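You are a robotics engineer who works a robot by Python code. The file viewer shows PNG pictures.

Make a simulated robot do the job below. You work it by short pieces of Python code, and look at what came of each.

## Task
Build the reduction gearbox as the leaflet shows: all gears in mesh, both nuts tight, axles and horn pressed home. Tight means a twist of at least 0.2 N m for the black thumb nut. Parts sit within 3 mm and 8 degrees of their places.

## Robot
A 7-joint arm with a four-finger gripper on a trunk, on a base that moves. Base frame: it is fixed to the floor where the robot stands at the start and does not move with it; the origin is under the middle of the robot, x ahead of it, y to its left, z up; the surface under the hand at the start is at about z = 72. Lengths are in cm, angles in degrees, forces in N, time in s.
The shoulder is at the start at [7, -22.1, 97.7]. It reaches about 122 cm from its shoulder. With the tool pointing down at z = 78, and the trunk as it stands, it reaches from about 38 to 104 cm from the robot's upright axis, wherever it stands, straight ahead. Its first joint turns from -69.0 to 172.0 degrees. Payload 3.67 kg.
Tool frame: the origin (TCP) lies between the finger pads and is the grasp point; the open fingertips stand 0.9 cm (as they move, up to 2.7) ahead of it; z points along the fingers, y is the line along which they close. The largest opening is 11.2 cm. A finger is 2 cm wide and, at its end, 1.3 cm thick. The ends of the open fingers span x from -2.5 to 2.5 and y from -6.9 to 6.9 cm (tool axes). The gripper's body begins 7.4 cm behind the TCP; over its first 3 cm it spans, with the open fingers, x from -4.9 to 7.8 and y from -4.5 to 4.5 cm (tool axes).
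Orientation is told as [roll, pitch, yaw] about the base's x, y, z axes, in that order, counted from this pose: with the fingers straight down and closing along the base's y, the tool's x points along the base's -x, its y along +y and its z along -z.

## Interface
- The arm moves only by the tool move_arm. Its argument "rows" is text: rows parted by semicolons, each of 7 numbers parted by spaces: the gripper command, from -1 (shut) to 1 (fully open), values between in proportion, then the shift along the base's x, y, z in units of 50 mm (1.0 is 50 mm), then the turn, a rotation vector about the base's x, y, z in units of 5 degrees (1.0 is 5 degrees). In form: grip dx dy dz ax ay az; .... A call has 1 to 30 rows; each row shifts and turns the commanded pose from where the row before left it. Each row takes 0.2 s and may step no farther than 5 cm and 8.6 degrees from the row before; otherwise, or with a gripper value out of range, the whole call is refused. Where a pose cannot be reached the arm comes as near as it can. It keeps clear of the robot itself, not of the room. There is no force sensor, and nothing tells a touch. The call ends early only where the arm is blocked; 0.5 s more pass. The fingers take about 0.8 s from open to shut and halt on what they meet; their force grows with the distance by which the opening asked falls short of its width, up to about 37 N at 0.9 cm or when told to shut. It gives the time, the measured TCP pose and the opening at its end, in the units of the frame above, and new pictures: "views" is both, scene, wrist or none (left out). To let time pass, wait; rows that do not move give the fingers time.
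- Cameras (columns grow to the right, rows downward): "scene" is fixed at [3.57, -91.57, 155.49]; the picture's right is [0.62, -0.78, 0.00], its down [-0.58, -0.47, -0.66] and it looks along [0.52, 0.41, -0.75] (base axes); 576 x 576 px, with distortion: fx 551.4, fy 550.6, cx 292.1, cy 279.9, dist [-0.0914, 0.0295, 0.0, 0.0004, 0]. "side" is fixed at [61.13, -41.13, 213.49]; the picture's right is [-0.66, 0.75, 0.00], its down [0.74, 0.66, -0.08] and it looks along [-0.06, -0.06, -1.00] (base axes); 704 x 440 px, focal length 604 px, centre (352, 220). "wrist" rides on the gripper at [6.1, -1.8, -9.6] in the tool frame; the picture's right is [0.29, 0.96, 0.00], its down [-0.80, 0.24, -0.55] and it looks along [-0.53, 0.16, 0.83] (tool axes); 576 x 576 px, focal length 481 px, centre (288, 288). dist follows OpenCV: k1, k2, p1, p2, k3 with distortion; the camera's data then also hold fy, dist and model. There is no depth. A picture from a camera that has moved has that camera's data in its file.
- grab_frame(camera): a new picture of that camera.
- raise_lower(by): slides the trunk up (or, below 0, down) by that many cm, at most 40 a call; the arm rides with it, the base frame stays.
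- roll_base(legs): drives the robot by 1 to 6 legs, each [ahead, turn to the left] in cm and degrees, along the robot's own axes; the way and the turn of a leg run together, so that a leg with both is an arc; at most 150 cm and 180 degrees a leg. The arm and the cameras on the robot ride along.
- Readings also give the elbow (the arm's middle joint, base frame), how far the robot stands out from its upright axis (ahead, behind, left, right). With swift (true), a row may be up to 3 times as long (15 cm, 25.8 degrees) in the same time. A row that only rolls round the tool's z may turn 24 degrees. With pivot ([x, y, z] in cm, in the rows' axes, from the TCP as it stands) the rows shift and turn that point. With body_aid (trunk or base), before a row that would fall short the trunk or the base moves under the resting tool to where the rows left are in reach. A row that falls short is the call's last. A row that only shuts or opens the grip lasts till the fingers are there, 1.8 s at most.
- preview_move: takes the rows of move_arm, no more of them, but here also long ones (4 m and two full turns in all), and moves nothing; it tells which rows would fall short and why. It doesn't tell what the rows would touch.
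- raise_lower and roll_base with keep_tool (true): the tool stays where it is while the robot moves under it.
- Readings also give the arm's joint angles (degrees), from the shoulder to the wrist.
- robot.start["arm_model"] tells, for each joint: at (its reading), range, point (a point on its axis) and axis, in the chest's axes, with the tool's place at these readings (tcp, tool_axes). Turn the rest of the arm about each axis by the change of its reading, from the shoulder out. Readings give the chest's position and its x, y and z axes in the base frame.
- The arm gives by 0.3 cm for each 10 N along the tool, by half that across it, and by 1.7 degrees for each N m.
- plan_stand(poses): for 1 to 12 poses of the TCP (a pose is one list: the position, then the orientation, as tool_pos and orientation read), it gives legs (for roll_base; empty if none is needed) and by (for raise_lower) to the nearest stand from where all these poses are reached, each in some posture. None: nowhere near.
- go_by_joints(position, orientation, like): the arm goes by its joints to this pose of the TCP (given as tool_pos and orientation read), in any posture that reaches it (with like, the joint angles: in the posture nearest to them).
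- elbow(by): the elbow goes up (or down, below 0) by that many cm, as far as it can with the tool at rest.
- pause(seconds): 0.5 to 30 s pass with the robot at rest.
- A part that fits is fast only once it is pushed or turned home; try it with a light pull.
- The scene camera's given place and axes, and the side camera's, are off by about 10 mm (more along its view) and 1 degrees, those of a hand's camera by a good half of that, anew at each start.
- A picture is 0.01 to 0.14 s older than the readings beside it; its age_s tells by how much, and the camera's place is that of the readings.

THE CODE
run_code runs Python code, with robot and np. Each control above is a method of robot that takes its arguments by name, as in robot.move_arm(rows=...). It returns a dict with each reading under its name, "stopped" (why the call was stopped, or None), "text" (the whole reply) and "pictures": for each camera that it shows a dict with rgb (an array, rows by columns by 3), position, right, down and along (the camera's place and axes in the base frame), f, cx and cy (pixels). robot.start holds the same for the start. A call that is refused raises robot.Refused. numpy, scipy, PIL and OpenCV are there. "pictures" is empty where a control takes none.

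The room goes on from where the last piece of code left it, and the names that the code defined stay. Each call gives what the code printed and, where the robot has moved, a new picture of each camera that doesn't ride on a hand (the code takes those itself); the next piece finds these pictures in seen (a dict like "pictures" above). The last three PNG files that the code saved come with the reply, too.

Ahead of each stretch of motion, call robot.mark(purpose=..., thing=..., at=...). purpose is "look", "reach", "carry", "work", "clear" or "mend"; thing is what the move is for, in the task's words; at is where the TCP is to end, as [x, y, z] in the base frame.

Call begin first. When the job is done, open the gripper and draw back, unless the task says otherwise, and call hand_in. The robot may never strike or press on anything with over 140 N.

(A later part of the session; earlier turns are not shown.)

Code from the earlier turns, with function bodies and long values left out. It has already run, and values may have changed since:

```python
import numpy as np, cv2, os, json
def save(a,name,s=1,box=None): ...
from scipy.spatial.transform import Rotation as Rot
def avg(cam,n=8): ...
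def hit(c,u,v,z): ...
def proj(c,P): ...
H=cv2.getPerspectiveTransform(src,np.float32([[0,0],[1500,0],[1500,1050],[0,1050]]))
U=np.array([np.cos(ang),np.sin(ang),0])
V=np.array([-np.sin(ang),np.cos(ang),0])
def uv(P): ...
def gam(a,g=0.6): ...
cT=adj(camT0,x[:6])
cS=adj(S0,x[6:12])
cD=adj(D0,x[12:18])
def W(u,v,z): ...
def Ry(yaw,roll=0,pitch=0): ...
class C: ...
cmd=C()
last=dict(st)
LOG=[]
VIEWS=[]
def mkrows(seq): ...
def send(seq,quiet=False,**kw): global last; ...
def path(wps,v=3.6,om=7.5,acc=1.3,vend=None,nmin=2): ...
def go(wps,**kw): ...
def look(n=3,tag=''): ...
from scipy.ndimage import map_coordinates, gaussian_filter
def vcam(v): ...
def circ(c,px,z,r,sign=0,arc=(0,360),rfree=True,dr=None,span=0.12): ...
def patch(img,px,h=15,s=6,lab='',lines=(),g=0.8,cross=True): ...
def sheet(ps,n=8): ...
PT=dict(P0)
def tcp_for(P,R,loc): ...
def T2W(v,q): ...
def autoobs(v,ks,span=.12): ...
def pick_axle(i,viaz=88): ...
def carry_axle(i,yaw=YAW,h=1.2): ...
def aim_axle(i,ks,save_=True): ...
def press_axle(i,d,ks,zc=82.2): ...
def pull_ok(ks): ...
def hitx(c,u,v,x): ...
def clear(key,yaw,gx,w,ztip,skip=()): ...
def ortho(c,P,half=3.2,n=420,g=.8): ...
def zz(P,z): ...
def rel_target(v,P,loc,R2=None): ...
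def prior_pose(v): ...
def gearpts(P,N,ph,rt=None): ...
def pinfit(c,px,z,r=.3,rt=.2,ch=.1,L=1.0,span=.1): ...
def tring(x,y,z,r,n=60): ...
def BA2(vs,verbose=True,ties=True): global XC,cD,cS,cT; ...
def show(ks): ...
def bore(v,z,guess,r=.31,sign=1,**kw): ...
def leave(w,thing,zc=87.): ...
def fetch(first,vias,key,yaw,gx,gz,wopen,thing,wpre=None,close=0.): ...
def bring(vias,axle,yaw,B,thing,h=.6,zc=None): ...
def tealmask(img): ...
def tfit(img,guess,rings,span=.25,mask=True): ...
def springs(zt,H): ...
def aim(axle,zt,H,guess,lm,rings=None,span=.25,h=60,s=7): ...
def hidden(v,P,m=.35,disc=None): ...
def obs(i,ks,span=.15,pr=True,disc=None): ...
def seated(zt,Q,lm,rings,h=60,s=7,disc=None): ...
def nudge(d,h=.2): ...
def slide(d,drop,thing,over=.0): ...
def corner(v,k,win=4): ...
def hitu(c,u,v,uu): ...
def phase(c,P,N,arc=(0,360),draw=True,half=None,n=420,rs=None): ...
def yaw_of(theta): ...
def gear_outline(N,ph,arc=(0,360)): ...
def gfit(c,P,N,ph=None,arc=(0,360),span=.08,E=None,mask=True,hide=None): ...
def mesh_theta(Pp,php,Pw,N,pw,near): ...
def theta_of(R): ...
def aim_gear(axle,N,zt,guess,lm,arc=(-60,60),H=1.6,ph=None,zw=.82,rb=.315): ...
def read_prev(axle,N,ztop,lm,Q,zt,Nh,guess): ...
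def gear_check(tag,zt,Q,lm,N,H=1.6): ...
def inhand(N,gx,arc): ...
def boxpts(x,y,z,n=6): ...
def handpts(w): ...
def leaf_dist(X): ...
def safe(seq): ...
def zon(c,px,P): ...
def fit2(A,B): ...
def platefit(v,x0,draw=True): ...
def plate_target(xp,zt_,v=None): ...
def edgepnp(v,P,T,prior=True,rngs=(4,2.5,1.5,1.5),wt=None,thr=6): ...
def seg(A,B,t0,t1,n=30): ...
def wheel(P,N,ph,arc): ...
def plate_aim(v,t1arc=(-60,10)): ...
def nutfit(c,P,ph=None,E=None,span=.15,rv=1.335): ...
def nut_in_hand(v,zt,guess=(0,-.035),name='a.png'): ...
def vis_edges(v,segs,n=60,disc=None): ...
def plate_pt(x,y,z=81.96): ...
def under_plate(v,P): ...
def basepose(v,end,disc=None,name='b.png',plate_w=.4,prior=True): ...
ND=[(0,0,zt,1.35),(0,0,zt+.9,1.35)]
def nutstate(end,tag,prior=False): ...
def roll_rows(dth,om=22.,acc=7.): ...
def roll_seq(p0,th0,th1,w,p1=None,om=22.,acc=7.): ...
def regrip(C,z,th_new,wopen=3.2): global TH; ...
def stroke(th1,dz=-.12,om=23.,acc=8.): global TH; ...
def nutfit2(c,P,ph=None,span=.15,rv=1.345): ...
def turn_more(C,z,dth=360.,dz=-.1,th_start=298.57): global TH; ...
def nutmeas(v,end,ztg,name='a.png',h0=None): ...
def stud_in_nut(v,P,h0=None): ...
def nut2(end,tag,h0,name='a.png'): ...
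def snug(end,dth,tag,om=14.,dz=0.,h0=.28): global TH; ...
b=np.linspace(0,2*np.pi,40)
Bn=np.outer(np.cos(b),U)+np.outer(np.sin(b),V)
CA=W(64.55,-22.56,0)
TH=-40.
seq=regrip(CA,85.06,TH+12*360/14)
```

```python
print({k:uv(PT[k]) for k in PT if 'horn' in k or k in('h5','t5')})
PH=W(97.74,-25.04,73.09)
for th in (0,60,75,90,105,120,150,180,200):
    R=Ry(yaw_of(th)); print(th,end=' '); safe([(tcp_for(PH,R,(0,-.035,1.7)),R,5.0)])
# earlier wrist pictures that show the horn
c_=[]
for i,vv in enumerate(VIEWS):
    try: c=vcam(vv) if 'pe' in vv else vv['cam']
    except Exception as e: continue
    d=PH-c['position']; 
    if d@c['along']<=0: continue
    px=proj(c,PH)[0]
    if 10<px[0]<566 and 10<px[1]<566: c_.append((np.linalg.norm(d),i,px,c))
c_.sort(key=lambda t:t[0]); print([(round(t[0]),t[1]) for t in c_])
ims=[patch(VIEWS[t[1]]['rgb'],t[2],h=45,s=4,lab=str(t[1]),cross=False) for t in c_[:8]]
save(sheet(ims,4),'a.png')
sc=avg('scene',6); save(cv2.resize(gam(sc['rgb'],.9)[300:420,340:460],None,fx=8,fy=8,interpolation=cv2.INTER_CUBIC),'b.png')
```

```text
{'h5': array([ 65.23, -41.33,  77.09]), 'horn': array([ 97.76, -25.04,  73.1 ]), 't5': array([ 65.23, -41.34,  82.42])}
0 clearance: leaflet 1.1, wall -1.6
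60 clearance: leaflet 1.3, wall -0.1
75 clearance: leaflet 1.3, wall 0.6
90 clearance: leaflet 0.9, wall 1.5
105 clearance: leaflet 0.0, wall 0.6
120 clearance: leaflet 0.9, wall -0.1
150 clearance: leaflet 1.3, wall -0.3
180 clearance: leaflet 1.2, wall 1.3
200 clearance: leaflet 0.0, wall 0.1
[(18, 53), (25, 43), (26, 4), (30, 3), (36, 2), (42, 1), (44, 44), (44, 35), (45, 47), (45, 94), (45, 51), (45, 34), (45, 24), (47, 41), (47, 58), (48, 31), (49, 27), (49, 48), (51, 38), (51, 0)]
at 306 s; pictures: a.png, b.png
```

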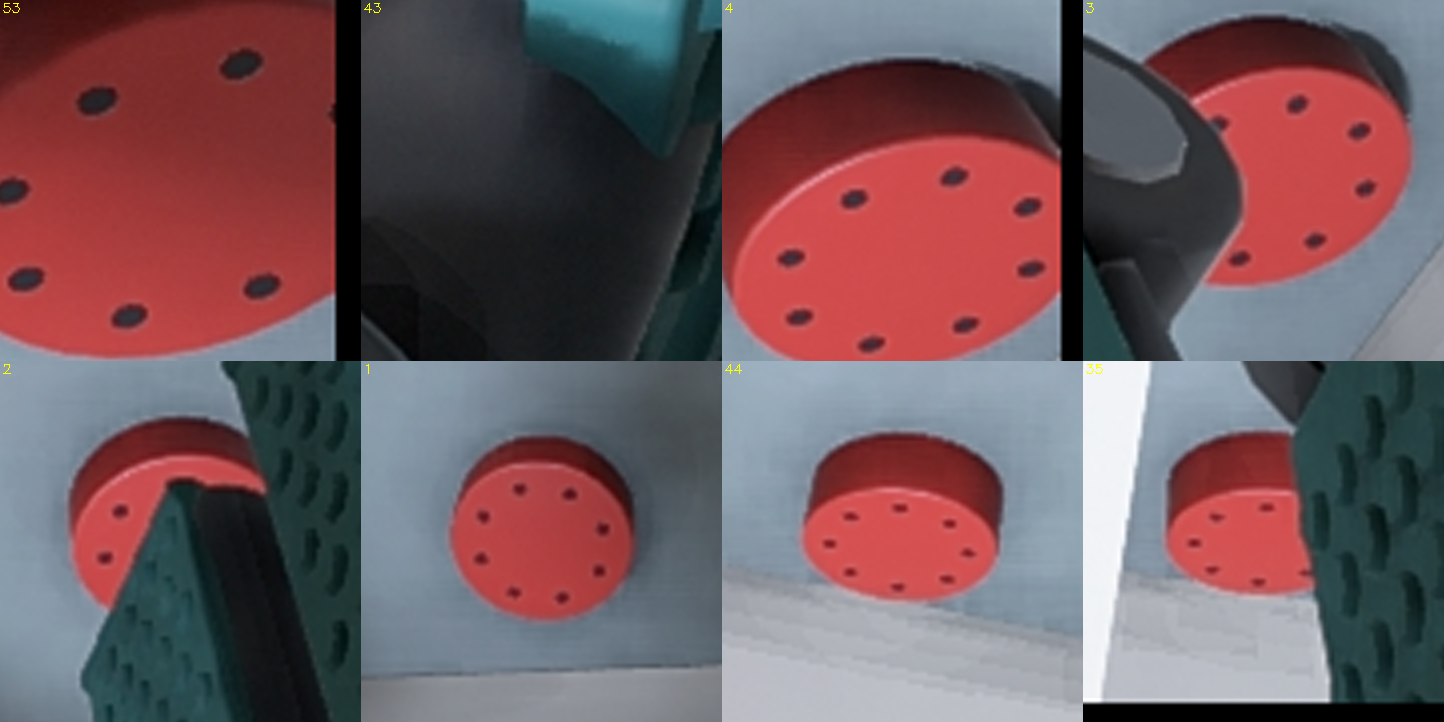

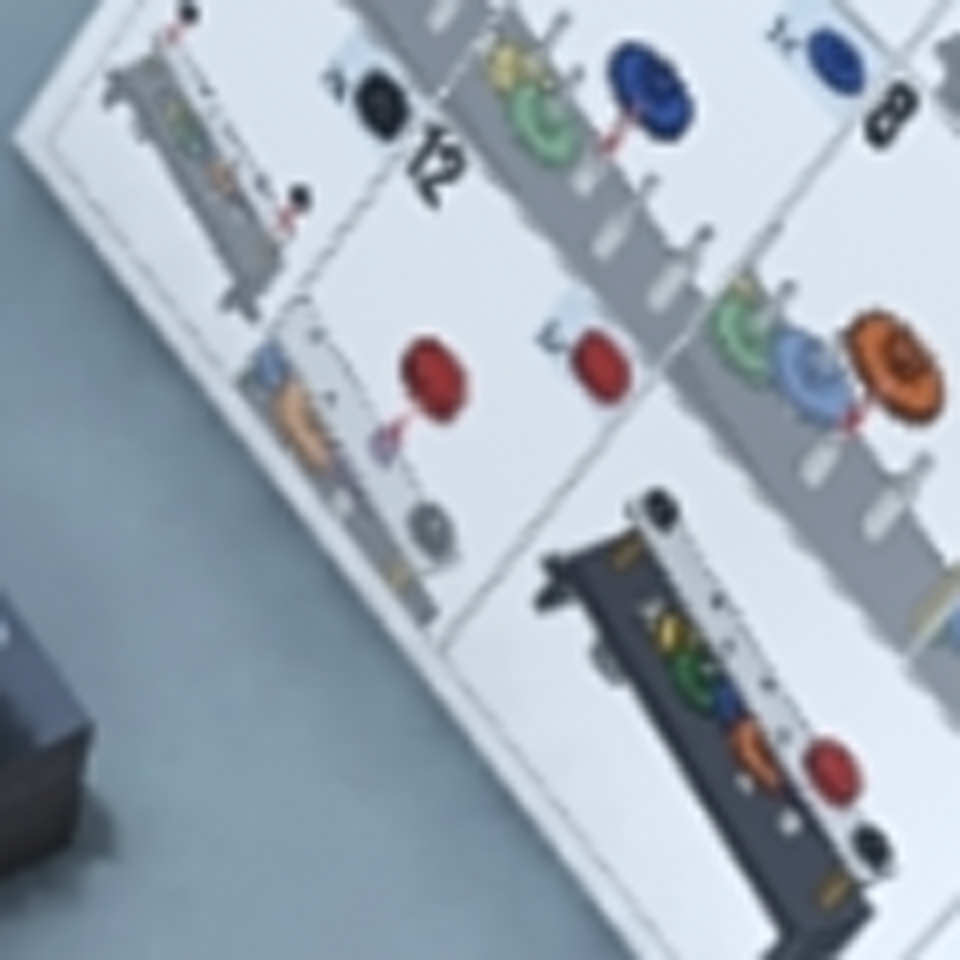

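```python
mx=sorted([(uv(L_[0])[0],uv(L_[0])[1],L_[0][2],theta_of(L_[1])) for L_ in LOG],reverse=True)[:6]; print(np.round(mx,1))
sd=avg('side',6); sc=avg('scene',6)
def draw(c,img,lines,box,s,g=.9):
    x0,y0,x1,y1=box; a=cv2.resize(gam(img,g)[y0:y1,x0:x1],None,fx=s,fy=s,interpolation=cv2.INTER_CUBIC)
    for (A,B,col) in lines:
        X=A+np.linspace(0,1,60)[:,None]*(B-A)
        for q in proj(c,X): cv2.circle(a,(int((q[0]-x0+.5)*s),int((q[1]-y0+.5)*s)),1,col,-1)
    return a
G=(0,255,0);M_=(255,0,255)
lines=[(W(104,-120,0),W(104,120,0),G),(W(77.7,-30.8,72),W(93,-30.8,98.7),M_),(W(97,-30.8,72),W(93,-30.8,98.7),M_)]
save(draw(cD,sd['rgb'],lines,(100,0,420,440),2.5),'a.png')
save(draw(cS,sc['rgb'],lines,(180,0,480,340),3),'b.png')
```

```text
[[ 97.9 -18.5  79.6  90. ]
 [ 96.4 -10.4  75.3 180. ]
 [ 94.2 -18.5  79.6  90. ]
 [ 90.7 -18.4  79.6  90. ]
 [ 88.6 -23.1  75.5  88.8]
 [ 87.1 -18.4  79.6  90. ]]
at 306 s; pictures: a.png, b.png
```

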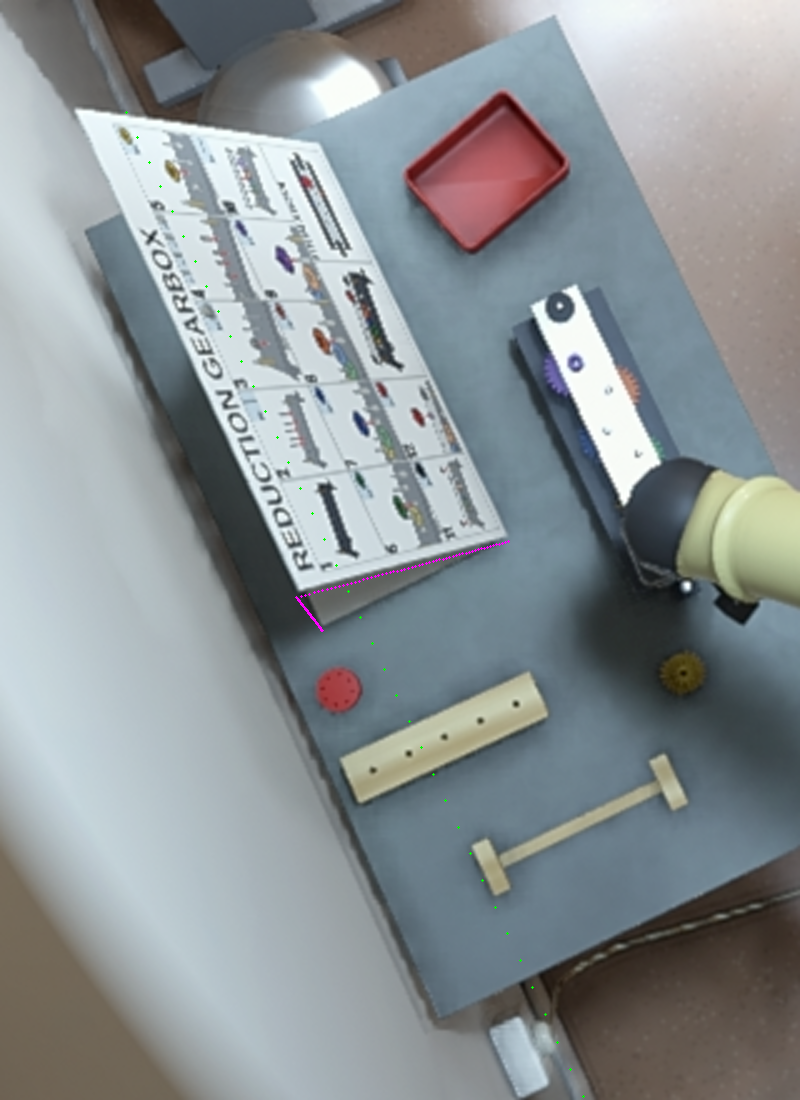

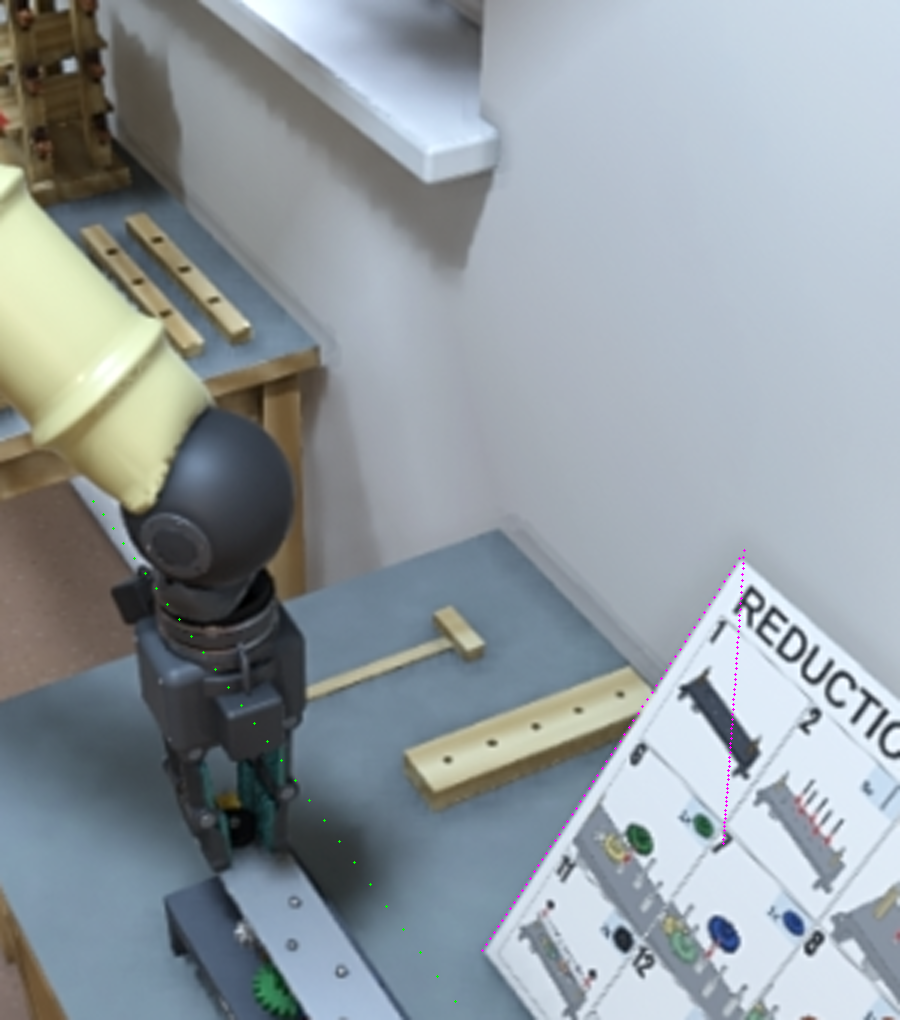

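```python
for L_ in LOG:
    if uv(L_[0])[0]>88: print(uv(L_[0]),round(theta_of(L_[1])),uv(np.array(L_[3]['elbow'])),L_[3]['joint angles'])
print('now',uv(np.array(last['elbow'])))
RH=Ry(yaw_of(90)); hov=tcp_for(PT['horn'],RH,(0,-.035,1.65+2.0))+W(0,.1,0)
p0=cmd.p.copy()
wps=[(zz(p0,87.3),cmd.R.copy(),3.2,2.4),(W(72,-21.5,88),RH,3.8),(W(90,-20.5,84.5),RH,4.8),(hov+W(-.5,1.0,3.2),RH,4.9),(hov,RH,4.9,1.6)]
seq=path(wps); safe(seq); print(len(seq),robot.preview_move(rows=mkrows(seq))['text'][:300])
robot.mark(purpose='clear',thing='black thumb nut',at=zz(p0,87.3).round(1).tolist())
send([(p0,cmd.R.copy(),3.2)],quiet=True)
vA=look(n=3,tag='nutA released'); print('theta',theta_of(vA['R']),theta_of(cmd.R))
ct=dict(cT); ct['rgb']=vA['rgb']; P,ph,r,L2=nutfit2(ct,np.array([.02,-.03,1.83]),span=.2); print(P,ph,r)
robot.mark(purpose='reach',thing='red horn',at=(hov-[0,0,2]).round(1).tolist())
send(path(wps)); print('elbow',uv(np.array(last['elbow'])))
v=look(tag='horn hover'); prior_pose(v); c=vcam(v)
save(cv2.resize(gam(v['rgb'],.8),None,fx=1.6,fy=1.6,interpolation=cv2.INTER_CUBIC),'a.png')
```

```text
[ 90.68 -18.42  79.57] 90 [ 54.43  -0.69 127.83] [128.2, -3.1, -39.9, 90.4, 40.9, -54.3, 60.5]
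[ 94.25 -18.46  79.59] 90 [ 56.11  -1.87 125.88] [125.6, -1.4, -40.2, 84.1, 40.1, -56.6, 62.8]
[ 97.86 -18.47  79.59] 90 [ 57.82  -2.22 123.51] [122.6, 0.4, -40.7, 77.0, 39.2, -60.0, 65.3]
[ 96.43 -10.35  75.33] 180 [ 57.84  -9.61 126.44] [127.7, 8.9, -17.5, 79.3, 11.4, -48.9, -2.2]
[ 88.6  -23.14  75.55] 89 [ 56.11   2.22 122.6 ] [121.2, -5.9, -49.1, 93.9, 55.1, -56.4, 48.4]
now [ 38.55   1.64 139.96]
clearance: leaflet 1.0, wall 1.5
16 every row is in reach
view 97 nutA released cam in tool [ 5.957 -1.867 -9.616] [0.269 0.004 0.067]
theta 85.20000000000002 85.57142857142856
[ 0.01633106 -0.05827278  1.83      ] 19.889968161333442 1.3554187773807447
t 310.3 uvz [ 97.86 -24.87  76.76] ori [0.2, 0.2, -113.3] err uvz [ 0.04 -0.01 -0.01] rot [ 0.11 -0.26 -0.5 ] open 4.83 j [120.4, 4.3, -43.1, 76.5, 41.2, -58.5, 60.5]
elbow [ 59.73  -5.76 121.82]
view 98 horn hover cam in tool [ 6.133 -1.832 -9.515] [ 0.18  -0.12   0.134]
at 310 s; pictures: scene, side, a.png
```

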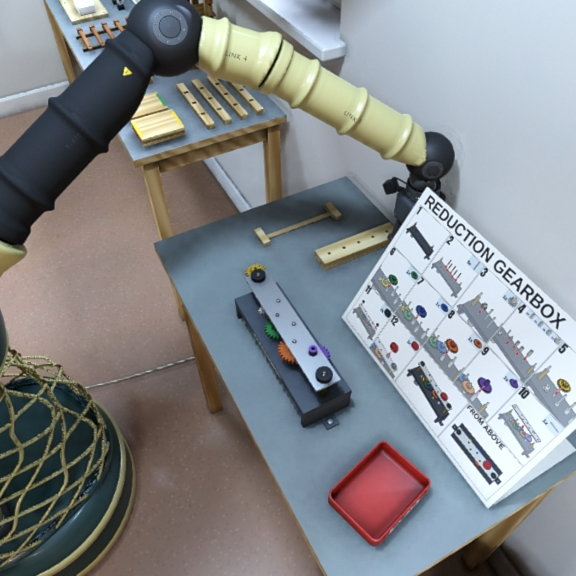

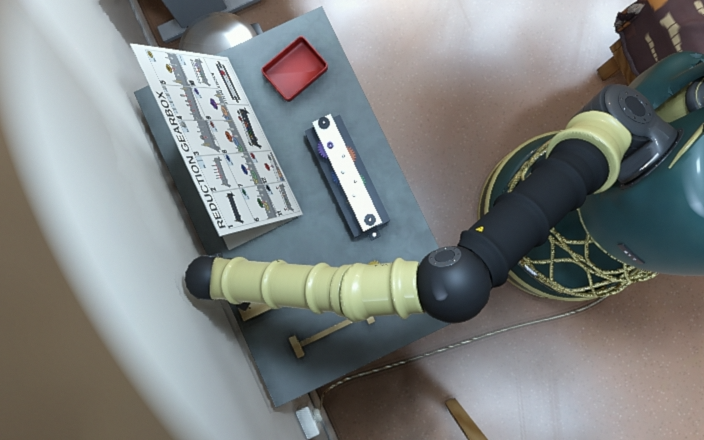

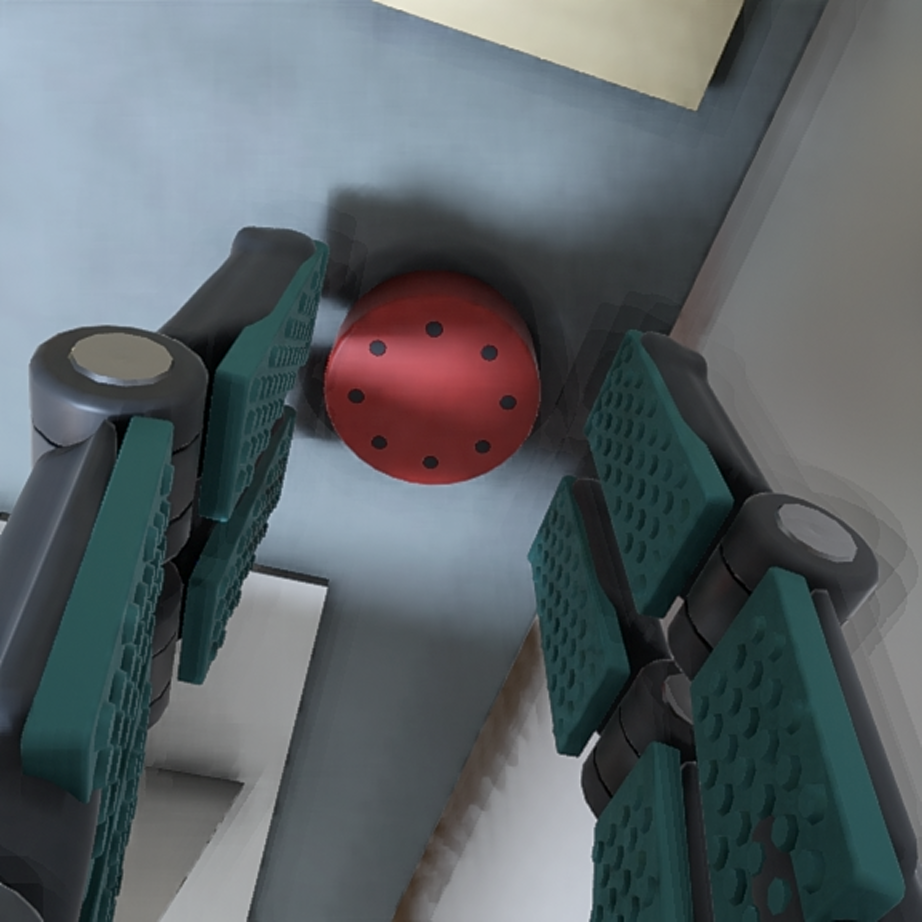

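```python
from scipy.optimize import least_squares
from scipy import ndimage as ndi
def horn_holes(img,px,R):
    a=img.astype(float); yy,xx=np.mgrid[:a.shape[0],:a.shape[1]]
    red=(a[...,0]>1.5*a[...,1])&(a[...,0]>40)
    near=np.hypot(xx-px[0],yy-px[1])<R
    fill=ndi.binary_fill_holes(red&near); hole=fill&~red
    lab,n=ndi.label(hole); out=[]
    for i in range(1,n+1):
        m=lab==i
        if m.sum()<3: continue
        md=ndi.binary_dilation(m,iterations=2); rim=ndi.binary_dilation(md,iterations=1)&~md
        wgt=np.clip(1-(a[...,0]-a[...,1])/np.median((a[...,0]-a[...,1])[rim]),0,1)*md; wgt[wgt<.15]=0
        out.append(((wgt*xx).sum()/wgt.sum(),(wgt*yy).sum()/wgt.sum()))
    return np.array(out)
def ringfit(c,H,P0,E,rr=None):
    X=np.array([hit_plane(c,h,P0,np.cross(E[0],E[1])) for h in H]); q=(X-P0)@np.array(E).T
    s=least_squares(lambda x:np.hypot(*(q-x[:2]).T)-x[2],[0,0,1.3]); return P0+s.x[:2]@np.array(E),s.x[2],np.abs(s.fun).max(),q-s.x[:2]
def hit_plane(c,px,P0,n):
    A=hit(c,px[0],px[1],P0[2]); d=A-c['position']; return c['position']+d*((P0-c['position'])@n)/(d@n)
for i in (98,44,1,4):
    vv=VIEWS[i]; c_=vcam(vv) if 'pe' in vv else vv['cam']; px=proj(c_,PT['horn'])[0]; Rp=481*2.4/np.linalg.norm(PT['horn']-c_['position'])
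    H=horn_holes(vv['rgb'],px,Rp*1.2); C,rr,e,q=ringfit(c_,H,PT['horn'],[U,V]); print(i,len(H),uv(C),round(rr,3),round(e,3),'dist',np.linalg.norm(C-c_['position']).round(2))
    if i==98: CH=C
pxx,C2,r2=circ(c,proj(c,CH)[0],73.1,1.9); print(uv(C2),r2)
b=np.linspace(0,2*np.pi,90); Bn=np.outer(np.cos(b),U)+np.outer(np.sin(b),V)
ims=[patch(v['rgb'],proj(c,CH)[0],h=90,s=4,lines=[proj(c,CH+r2*Bn),proj(c,zz(CH,72.)+r2*Bn[5:40])],cross=False,g=.6)]
vv=VIEWS[44]; c_=vcam(vv); px=proj(c_,PT['horn'])[0]; H=horn_holes(vv['rgb'],px,30); C,rr,e,q=ringfit(c_,H,PT['horn'],[U,V])
ims.append(patch(vv['rgb'],px,h=36,s=10,lines=[proj(c_,C+r2*Bn),proj(c_,zz(C,72.)+r2*Bn[25:65])],cross=False,g=.6))
save(sheet(ims),'a.png')
```

```text
98 8 [ 97.65 -25.04  73.1 ] 1.413 0.004 dist 14.35
Traceback (most recent call last):
  File "code127", line 23, in <module>
    H=horn_holes(vv['rgb'],px,Rp*1.2); C,rr,e,q=ringfit(c_,H,PT['horn'],[U,V]); print(i,len(H),uv(C),round(rr,3),round(e,3),'dist',np.linalg.norm(C-c_['position']).round(2))
                                                ~~~~~~~^^^^^^^^^^^^^^^^^^^^^^^
  File "code127", line 17, in ringfit
    X=np.array([hit_plane(c,h,P0,np.cross(E[0],E[1])) for h in H]); q=(X-P0)@np.array(E).T
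                                                                       ~^~~
ValueError: operands could not be broadcast together with shapes (0,) (3,)
at 310 s; pictures: none, as the robot has not moved
```

```python
pxx,C2,r2=circ(c,proj(c,CH)[0],73.1,1.9); print(uv(C2),r2)
b=np.linspace(0,2*np.pi,90); Bn=np.outer(np.cos(b),U)+np.outer(np.sin(b),V)
ims=[patch(v['rgb'],proj(c,CH)[0],h=90,s=4,lines=[proj(c,CH+r2*Bn),proj(c,zz(CH,72.)+r2*Bn[5:40])],cross=False,g=.6)]
vv=VIEWS[44]; c_=vcam(vv); px=proj(c_,PT['horn'])[0]; px,C,r3=circ(c_,px,73.1,r2,span=.5); print(uv(C),r3)
ims.append(patch(vv['rgb'],px,h=36,s=10,lines=[proj(c_,C+r3*Bn),proj(c_,zz(C,72.)+r3*Bn[25:65])],cross=False,g=.6))
save(sheet(ims),'a.png')
print((v['Re'].T@(CH-v['pe'])))
```

```text
[ 97.64 -24.99  73.1 ] 2.0018250370560744
[ 97.89 -25.06  73.1 ] 1.9890172611808357
[-0.16525088 -0.16602112  3.62921468]
at 310 s; pictures: a.png
```

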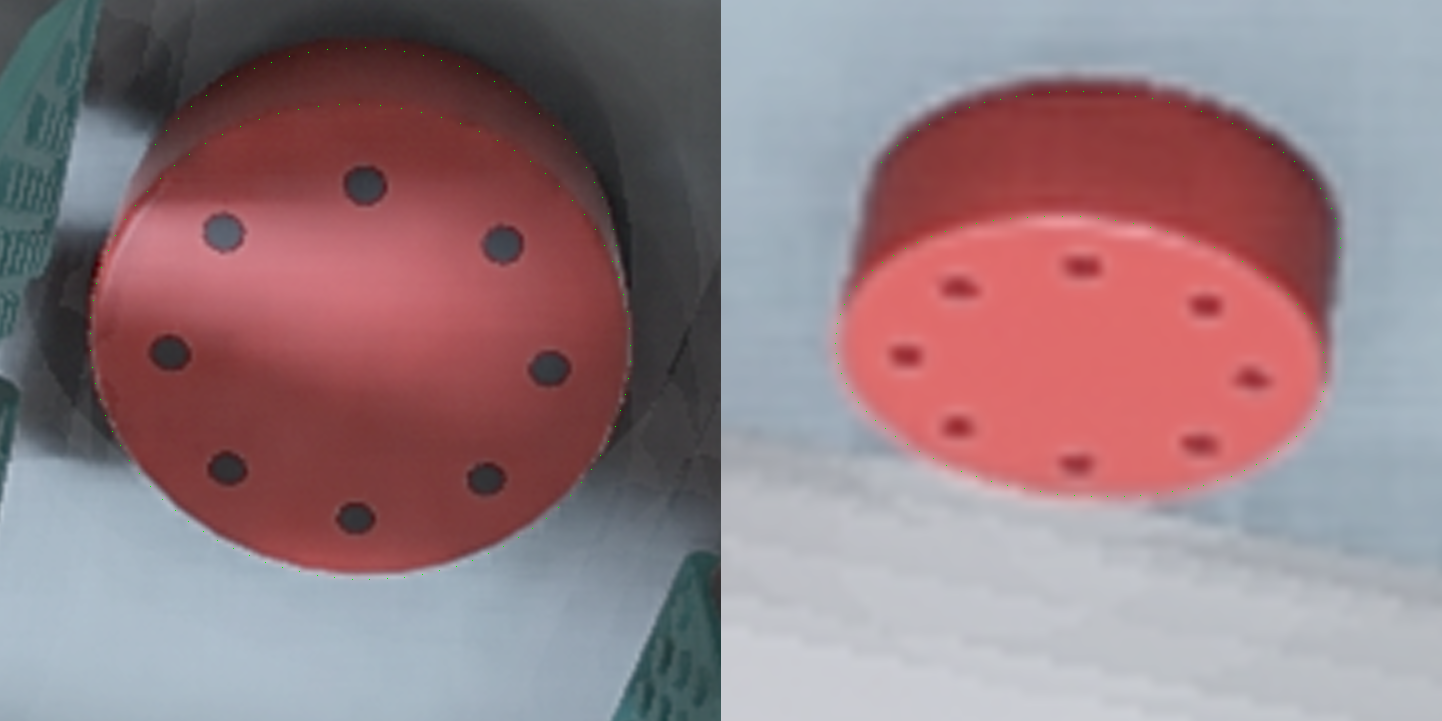

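```python
H=horn_holes(v['rgb'],proj(c,CH)[0],95); CH,rr,e,q=ringfit(c,H,zz(CH,73.2),[U,V]); print(uv(CH),rr)
tg=rel_target(v,CH,(0.0,-.035,1.62)); print(uv(tg)); safe([(tg,RH,4.7)])
robot.mark(purpose='reach',thing='red horn',at=tg.round(1).tolist())
send(path([(tg,RH,4.7,1.3)])+[(tg,RH,0.)])
v=look(tag='horn gripped'); prior_pose(v)
def horn_in_hand(v,name='a.png'):
    ct=dict(cT); ct['rgb']=v['rgb']; P0=np.array([0,-.035,1.62]); H=horn_holes(v['rgb'],proj(cT,P0)[0],110)
    def model(x,ang):
        Rm=Rot.from_rotvec([x[3],x[4],0]).as_matrix(); return x[:3]+1.4*np.c_[np.cos(ang+x[5]),np.sin(ang+x[5]),0*ang]@Rm.T
    X=np.array([cT['position']+(d:=ray_t(h))*(1.62-cT['position'][2])/d[2] for h in H]); a=np.arctan2(X[:,1]-P0[1],X[:,0]-P0[0])
    ph=np.angle(np.exp(8j*a).sum())/8; ang=np.round((a-ph)/(np.pi/4))*np.pi/4
    s=least_squares(lambda x:(proj(cT,model(x,ang))-H).ravel(),np.r_[P0,0,0,ph])
    s0=least_squares(lambda x:(proj(cT,model(np.r_[x[:3],0,0,x[3]],ang))-H).ravel(),np.r_[P0,ph])
    print(len(H),'holes; horn in tool',s.x[:3].round(3),'tilt',np.degrees(s.x[3:5]).round(2),'phase %.1f'%np.degrees(s.x[5]),'rms %.2f'%s.fun.std(),'| level fit',s0.x[:3].round(3),'rms %.2f'%s0.fun.std())
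    if name: save(patch(v['rgb'],proj(cT,s.x[:3])[0],h=130,s=3,lines=[proj(cT,model(s.x,ang))],cross=False,g=.7),name)
    return s.x,s0.x
def ray_t(h):
    return np.array(cT['along'])+np.array(cT['right'])*(h[0]-cT['cx'])/cT['f']+np.array(cT['down'])*(h[1]-cT['cy'])/cT['f']
xh,xh0=horn_in_hand(v); print('TCP over horn top',v['pe'][2]-73.2)
```

```text
[ 97.64 -24.98  73.2 ] 1.4014862704172348
[ 97.69 -24.97  74.86]
clearance: leaflet 0.9, wall 1.8
t 312.1 uvz [ 97.71 -24.98  74.87] ori [0.1, 0.1, -113.4] err uvz [ 0.03 -0.    0.01] rot [ 0.05 -0.13 -0.6 ] open 3.83 j [119.2, 4.4, -43.0, 76.8, 42.3, -57.6, 59.8]
view 99 horn gripped cam in tool [ 6.133 -1.737 -9.522] [ 0.168  0.043 -0.05 ]
8 holes; horn in tool [-0.003 -0.01   1.597] tilt [0.04 0.25] phase -13.7 rms 0.19 | level fit [-0.011 -0.008  1.61 ] rms 0.20
TCP over horn top 1.6313391494874452
at 312 s; pictures: scene, side, a.png
```

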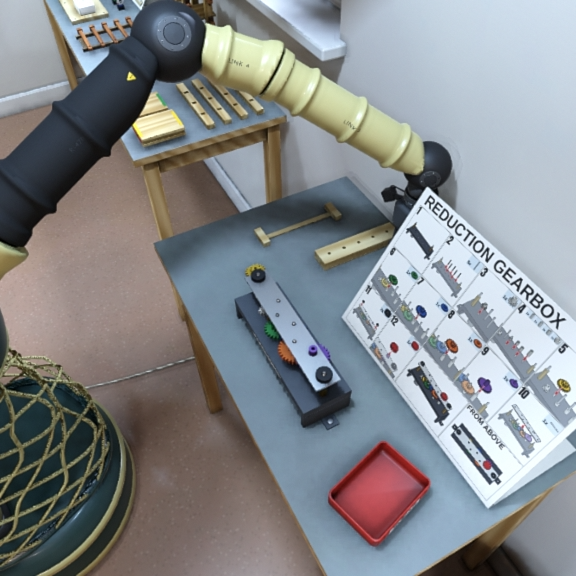

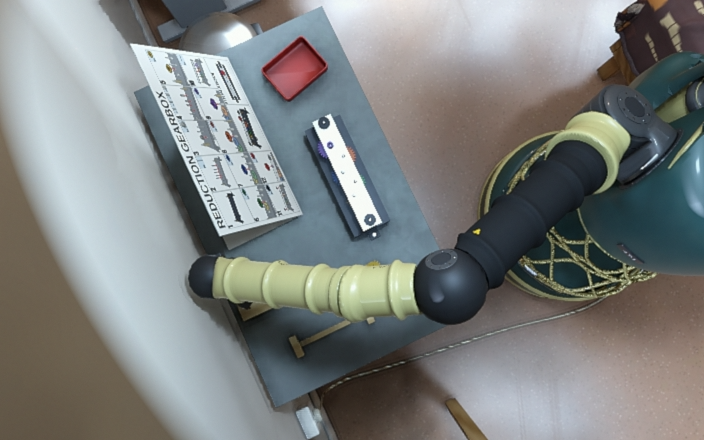

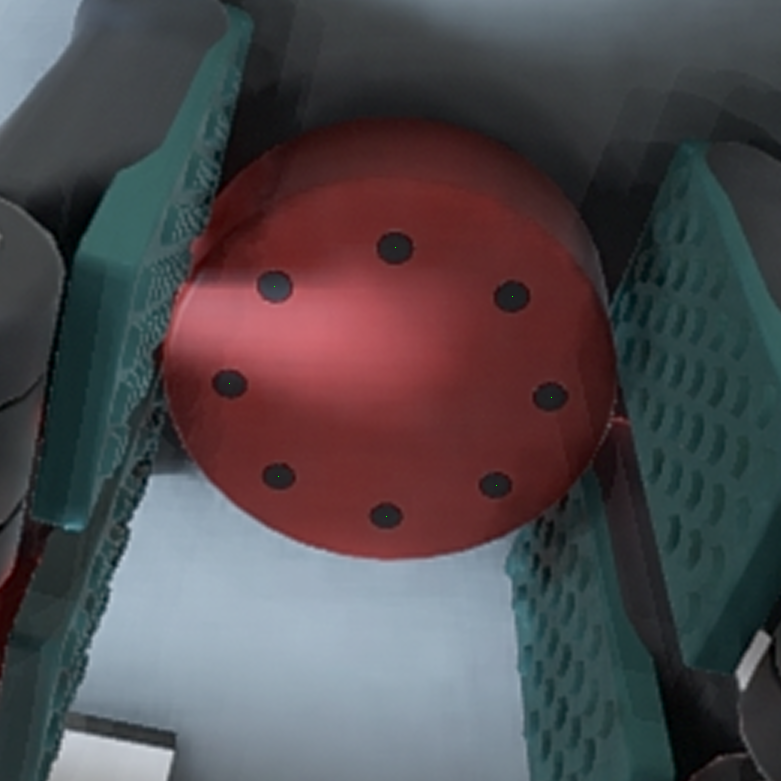

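```python
hs=[];ims=[]
for i in (71,72,73,74,75,76,77,81,82,83,84,85):
    vv=VIEWS[i]
    if 'pe' not in vv: continue
    c_=vcam(vv); px=proj(c_,zz(PT['t5'],83.23))[0]
    if not(15<px[0]<560 and 15<px[1]<560): continue
    p1,C1,r1=circ(c_,px,83.23,.31,sign=1,span=.15); p2,C2,r2=circ(c_,px,83.23,.68,span=.15)
    print(i,uv(C1),round(r1,3),uv(C2),round(r2,3)); hs.append((i,C1,r1,C2,r2))
    ims.append(patch(vv['rgb'],px,h=45,s=3,lines=[proj(c_,C1+r1*Bn[::3]),proj(c_,C2+r2*Bn[::2])],lab=str(i),cross=False))
save(sheet(ims,4),'a.png')
QH=xh0[:3].copy(); HH=1.2
hov=tcp_for(zz(PT['t5'],83.23+.45+HH),RH,QH); p0=cmd.p.copy()
wps=[(p0+W(-.1,.3,3.4),RH,0.,2.4),(W(90,-22,84),RH,0.),(W(74,-25,88.3),RH,0.),(hov+W(1.0,2.6,1.7),RH,0.),(hov,RH,0.,1.4)]
seq=path(wps); safe(seq); print(len(seq),robot.preview_move(rows=mkrows(seq))['text'][:300]); print(np.array([uv(s[0]) for s in seq]).round(1))
```

```text
71 [ 65.18 -41.51  83.23] 0.315 [ 65.38 -41.16  83.23] 0.683
72 [ 65.18 -41.51  83.23] 0.316 [ 65.36 -41.16  83.23] 0.67
73 [ 65.29 -41.37  83.23] 0.315 [ 65.28 -41.36  83.23] 0.668
74 [ 65.36 -41.21  83.23] 0.273 [ 65.3  -41.46  83.23] 0.659
75 [ 65.37 -41.16  83.23] 0.302 [ 65.21 -41.3   83.23] 0.69
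76 [ 65.42 -41.39  83.23] 0.314 [ 65.16 -41.36  83.23] 0.711
77 [ 65.34 -41.52  83.23] 0.325 [ 65.14 -41.24  83.23] 0.688
81 [ 65.27 -41.35  83.23] 0.315 [ 65.28 -41.34  83.23] 0.683
82 [ 65.29 -41.38  83.23] 0.314 [ 65.29 -41.36  83.23] 0.672
83 [ 65.31 -41.42  83.23] 0.307 [ 65.31 -41.42  83.23] 0.677
84 [ 65.39 -41.35  83.23] 0.305 [ 65.02 -41.46  83.23] 0.634
clearance: leaflet 1.0, wall 1.8
18 every row is in reach
[[ 97.7 -24.9  75.5]
 [ 97.6 -24.8  77.4]
 [ 96.9 -24.2  79.9]
 [ 94.3 -23.   81.9]
 [ 91.2 -22.1  83.5]
 [ 87.9 -22.1  84.8]
 [ 84.6 -22.4  86. ]
 [ 81.2 -23.   87. ]
 [ 77.8 -23.7  87.8]
 [ 74.4 -24.8  88.3]
 [ 71.7 -27.1  88.3]
 [ 69.9 -30.1  88.3]
 [ 68.4 -33.4  88.3]
 [ 67.2 -36.5  88.2]
 [ 66.3 -38.5  88.2]
 [ 65.8 -39.7  87.8]
 [ 65.4 -40.8  86.9]
 [ 65.3 -41.2  86.5]]
at 312 s; pictures: scene, side, a.png
```

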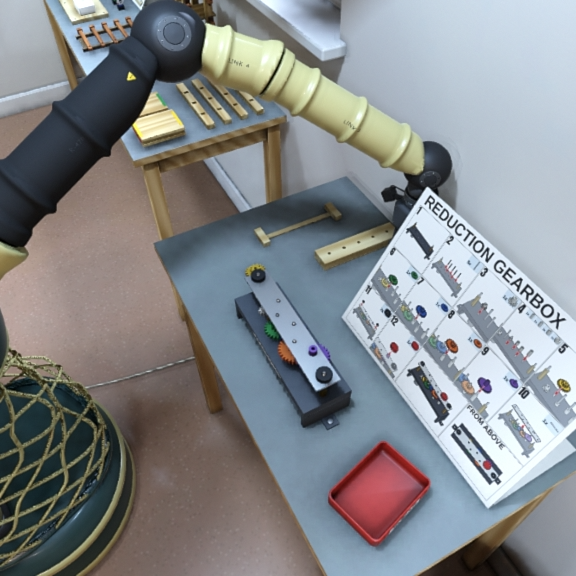

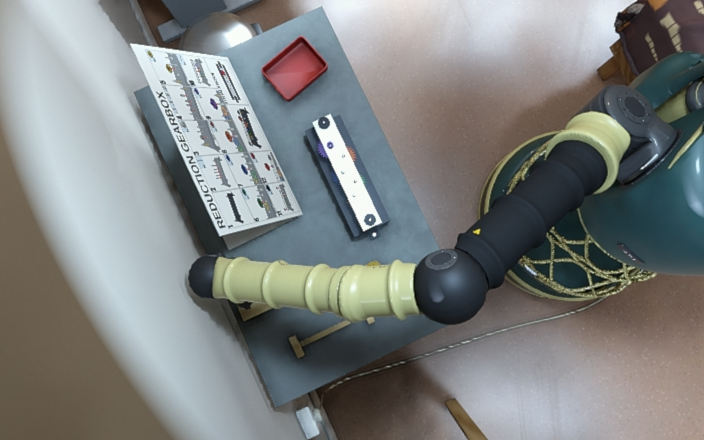

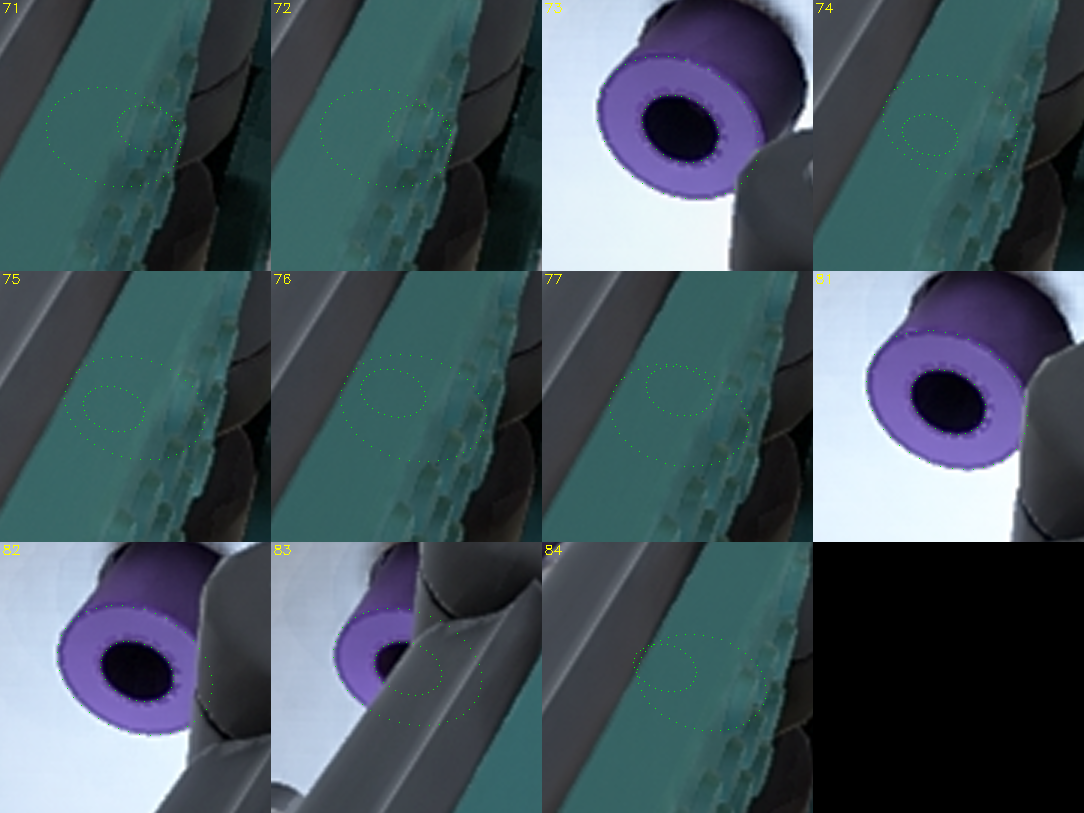

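```python
HUB=W(65.26,-41.35,83.23)
hov=tcp_for(HUB+[0,0,.5+HH],RH,QH)
wps=[(p0+W(-.1,.4,3.4),RH,0.,2.4),(W(90,-21.5,84),RH,0.),(W(74,-24.5,88.3),RH,0.),(hov+W(1.0,2.6,1.7),RH,0.),(hov,RH,0.,1.4)]
robot.mark(purpose='carry',thing='red horn',at=(hov-[0,0,1.3]).round(1).tolist())
go(wps)
v=look(n=5,tag='horn over hub'); print(ND); xh,xh0=horn_in_hand(v)
save(cv2.resize(gam(v['rgb'],.8),None,fx=1.8,fy=1.8,interpolation=cv2.INTER_CUBIC),'b.png')
```

```text
t 316.2 uvz [ 65.24 -41.46  86.47] ori [0.1, 0.1, -113.4] err uvz [-0.06 -0.2  -0.09] rot [ 0.05 -0.13 -0.6 ] open 3.83 j [149.2, 4.1, -56.3, 119.8, 34.3, -44.3, 34.4]
view 100 horn over hub cam in tool [ 6.174 -1.819 -9.642] [0.161 0.071 0.099]
[(0, 0, np.float64(1.7827702317468521), 1.35), (0, 0, np.float64(2.682770231746852), 1.35)]
5 holes; horn in tool [ 0.947 -0.486  0.113] tilt [-14.29  11.99] phase -26.2 rms 2.33 | level fit [ 0.051 -0.207  1.418] rms 4.34
at 316 s; pictures: scene, side, a.png, b.png
```

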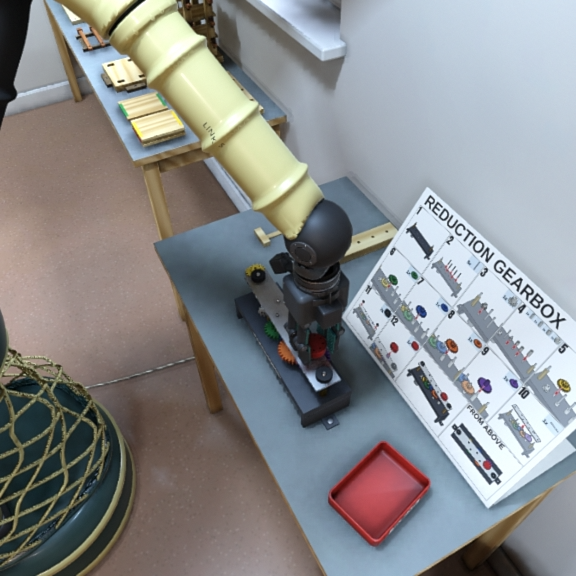

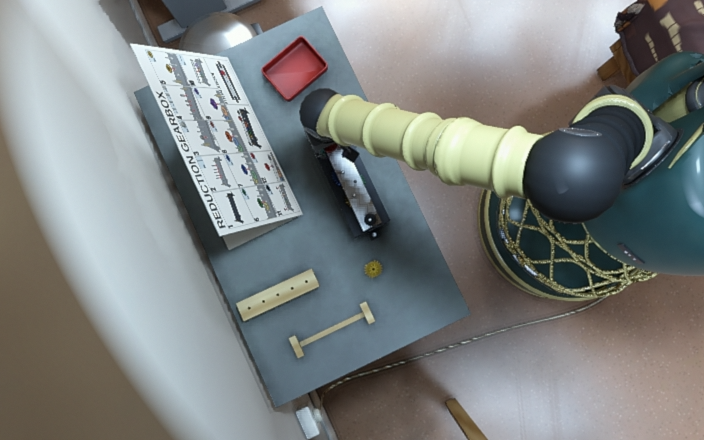

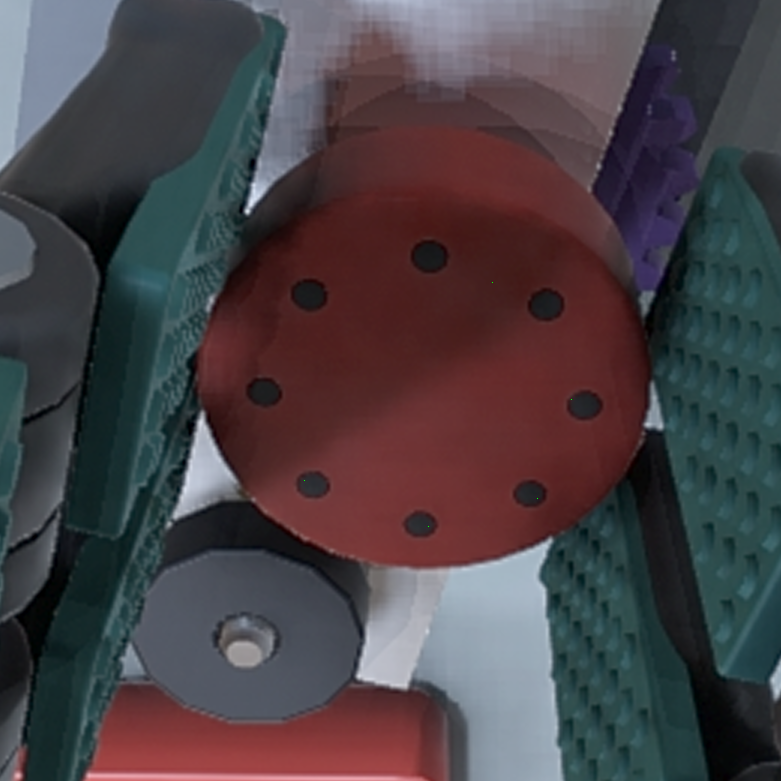

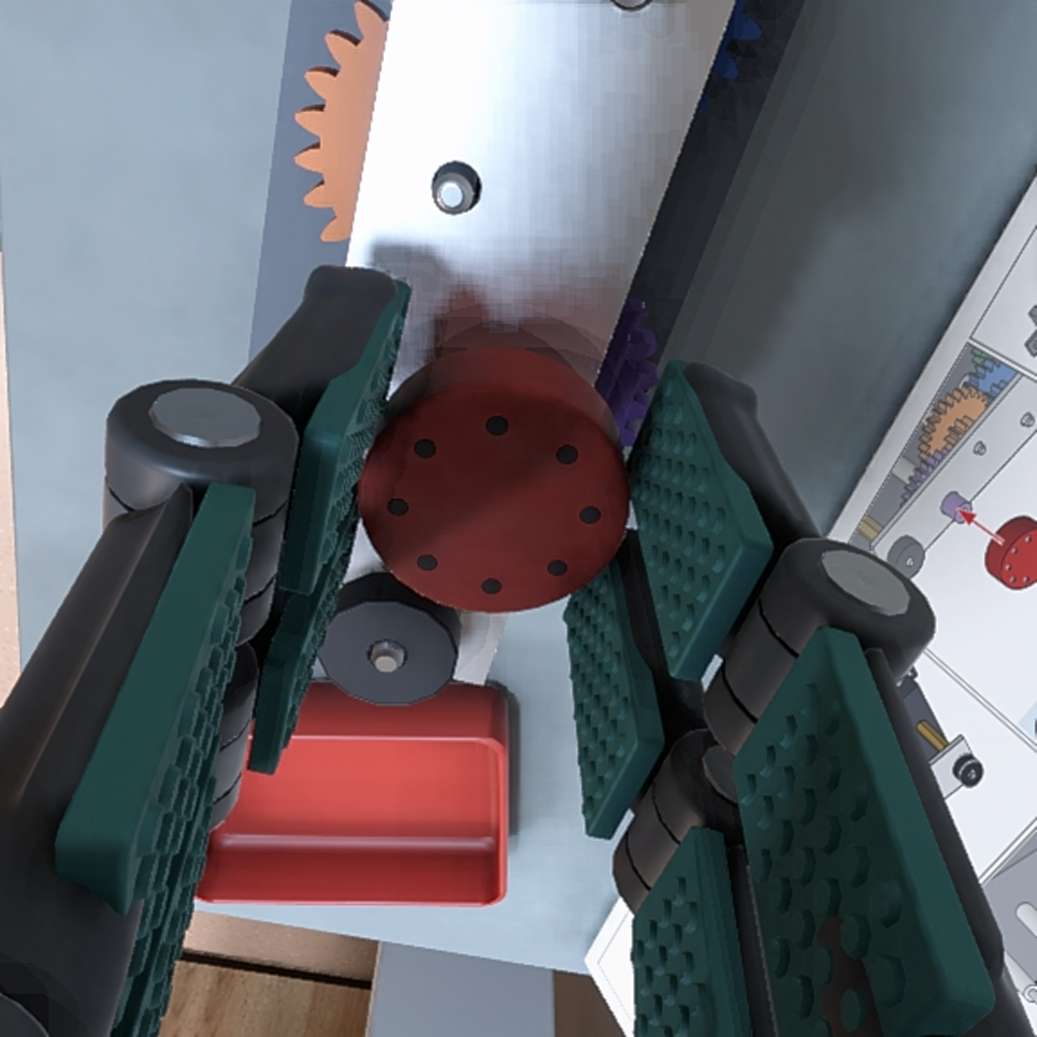

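```python
XH=np.array([-0.003,-0.01,1.597,0,0,np.radians(-13.7)])
def hmodel(x):
    ang=np.arange(8)*np.pi/4; Rm=Rot.from_rotvec([x[3],x[4],0]).as_matrix(); return x[:3]+1.4*np.c_[np.cos(ang+x[5]),np.sin(ang+x[5]),0*ang]@Rm.T
def horn_in_hand(v,x0=None,name='a.png'):
    x0=XH if x0 is None else x0
    a=v['rgb'].astype(float); S=gaussian_filter((a[...,0]-a[...,1])/(a.sum(2)+10),.6); H=proj(cT,hmodel(x0)).copy(); yy,xx=np.mgrid[:576,:576]
    G=gaussian_filter(S,2.)-gaussian_filter(S,6.)
    for k in range(8):
        m=np.hypot(xx-H[k,0],yy-H[k,1])<14; j=np.argmin(np.where(m,G,9)); H[k]=(xx.ravel()[j],yy.ravel()[j])
        for it in range(3):
            d=np.hypot(xx-H[k,0],yy-H[k,1]); bg=np.median(S[(d>8)&(d<10)]); lo=np.median(S[d<2.5]); w_=np.clip((bg-S)/(bg-lo),0,1)*(d<8); w_=np.clip((w_-.25)/.5,0,1)
            H[k]=((w_*xx).sum()/w_.sum(),(w_*yy).sum()/w_.sum())
    s=least_squares(lambda x:(proj(cT,hmodel(x))-H).ravel(),x0)
    s0=least_squares(lambda x:(proj(cT,hmodel(np.r_[x[:3],0,0,x[3]]))-H).ravel(),np.r_[x0[:3],x0[5]])
    print('horn in tool',s.x[:3].round(3),'tilt',np.degrees(s.x[3:5]).round(2),'phase %.1f'%np.degrees(s.x[5]),'rms %.2f'%s.fun.std(),'| level fit',s0.x[:3].round(3),'rms %.2f'%s0.fun.std())
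    if name: save(patch(v['rgb'],proj(cT,s.x[:3])[0],h=130,s=3,lines=[proj(cT,hmodel(s.x))],cross=False,g=.7),name)
    return s.x,s0.x
horn_in_hand(VIEWS[99],name=None); xh,xh0=horn_in_hand(v)
HD=[(0,0,1.6,2.0),(0,0,2.8,2.0)]
basepose(v,'B',HD,prior=True); c=vcam(v)
ims=[]
for k,r_ in (('t4',.17),('studB',.203)):
    px=proj(c,PT[k])[0]; p1,C1,r1=circ(c,px,PT[k][2],r_,sign=-1,span=.12); print(k,uv(C1-PT[k]),r1,np.round(np.array(p1)-px,2))
    ims.append(patch(v['rgb'],px,h=25,s=8,lines=[proj(c,C1+r1*Bn[::2])],g=1.))
save(sheet(ims),'c.png')
print('horn bottom off hub',uv(T2W(v,xh0[:3]+[0,0,HH])-HUB))
```

```text
horn in tool [-0.038 -0.004  1.647] tilt [ 0.03 -0.01] phase -13.7 rms 0.08 | level fit [-0.038 -0.004  1.647] rms 0.08
horn in tool [-0.043 -0.003  1.65 ] tilt [0.35 0.24] phase -13.7 rms 0.07 | level fit [-5.200e-02 -1.000e-03  1.665e+00] rms 0.11
pose err uvz [-0.01 -0.15 -0.03] rot [ 0.08 -0.08 -0.62] edges 43 med 0.27 pts 
t4 [-0.02  0.09  0.  ] 0.15979813780761173 [ 0.04 -3.78]
studB [0.   0.06 0.  ] 0.1985803810023511 [ 0.39 -1.19]
horn bottom off hub [ 0.02 -0.11  0.43]
at 316 s; pictures: a.png, b.png, c.png
```

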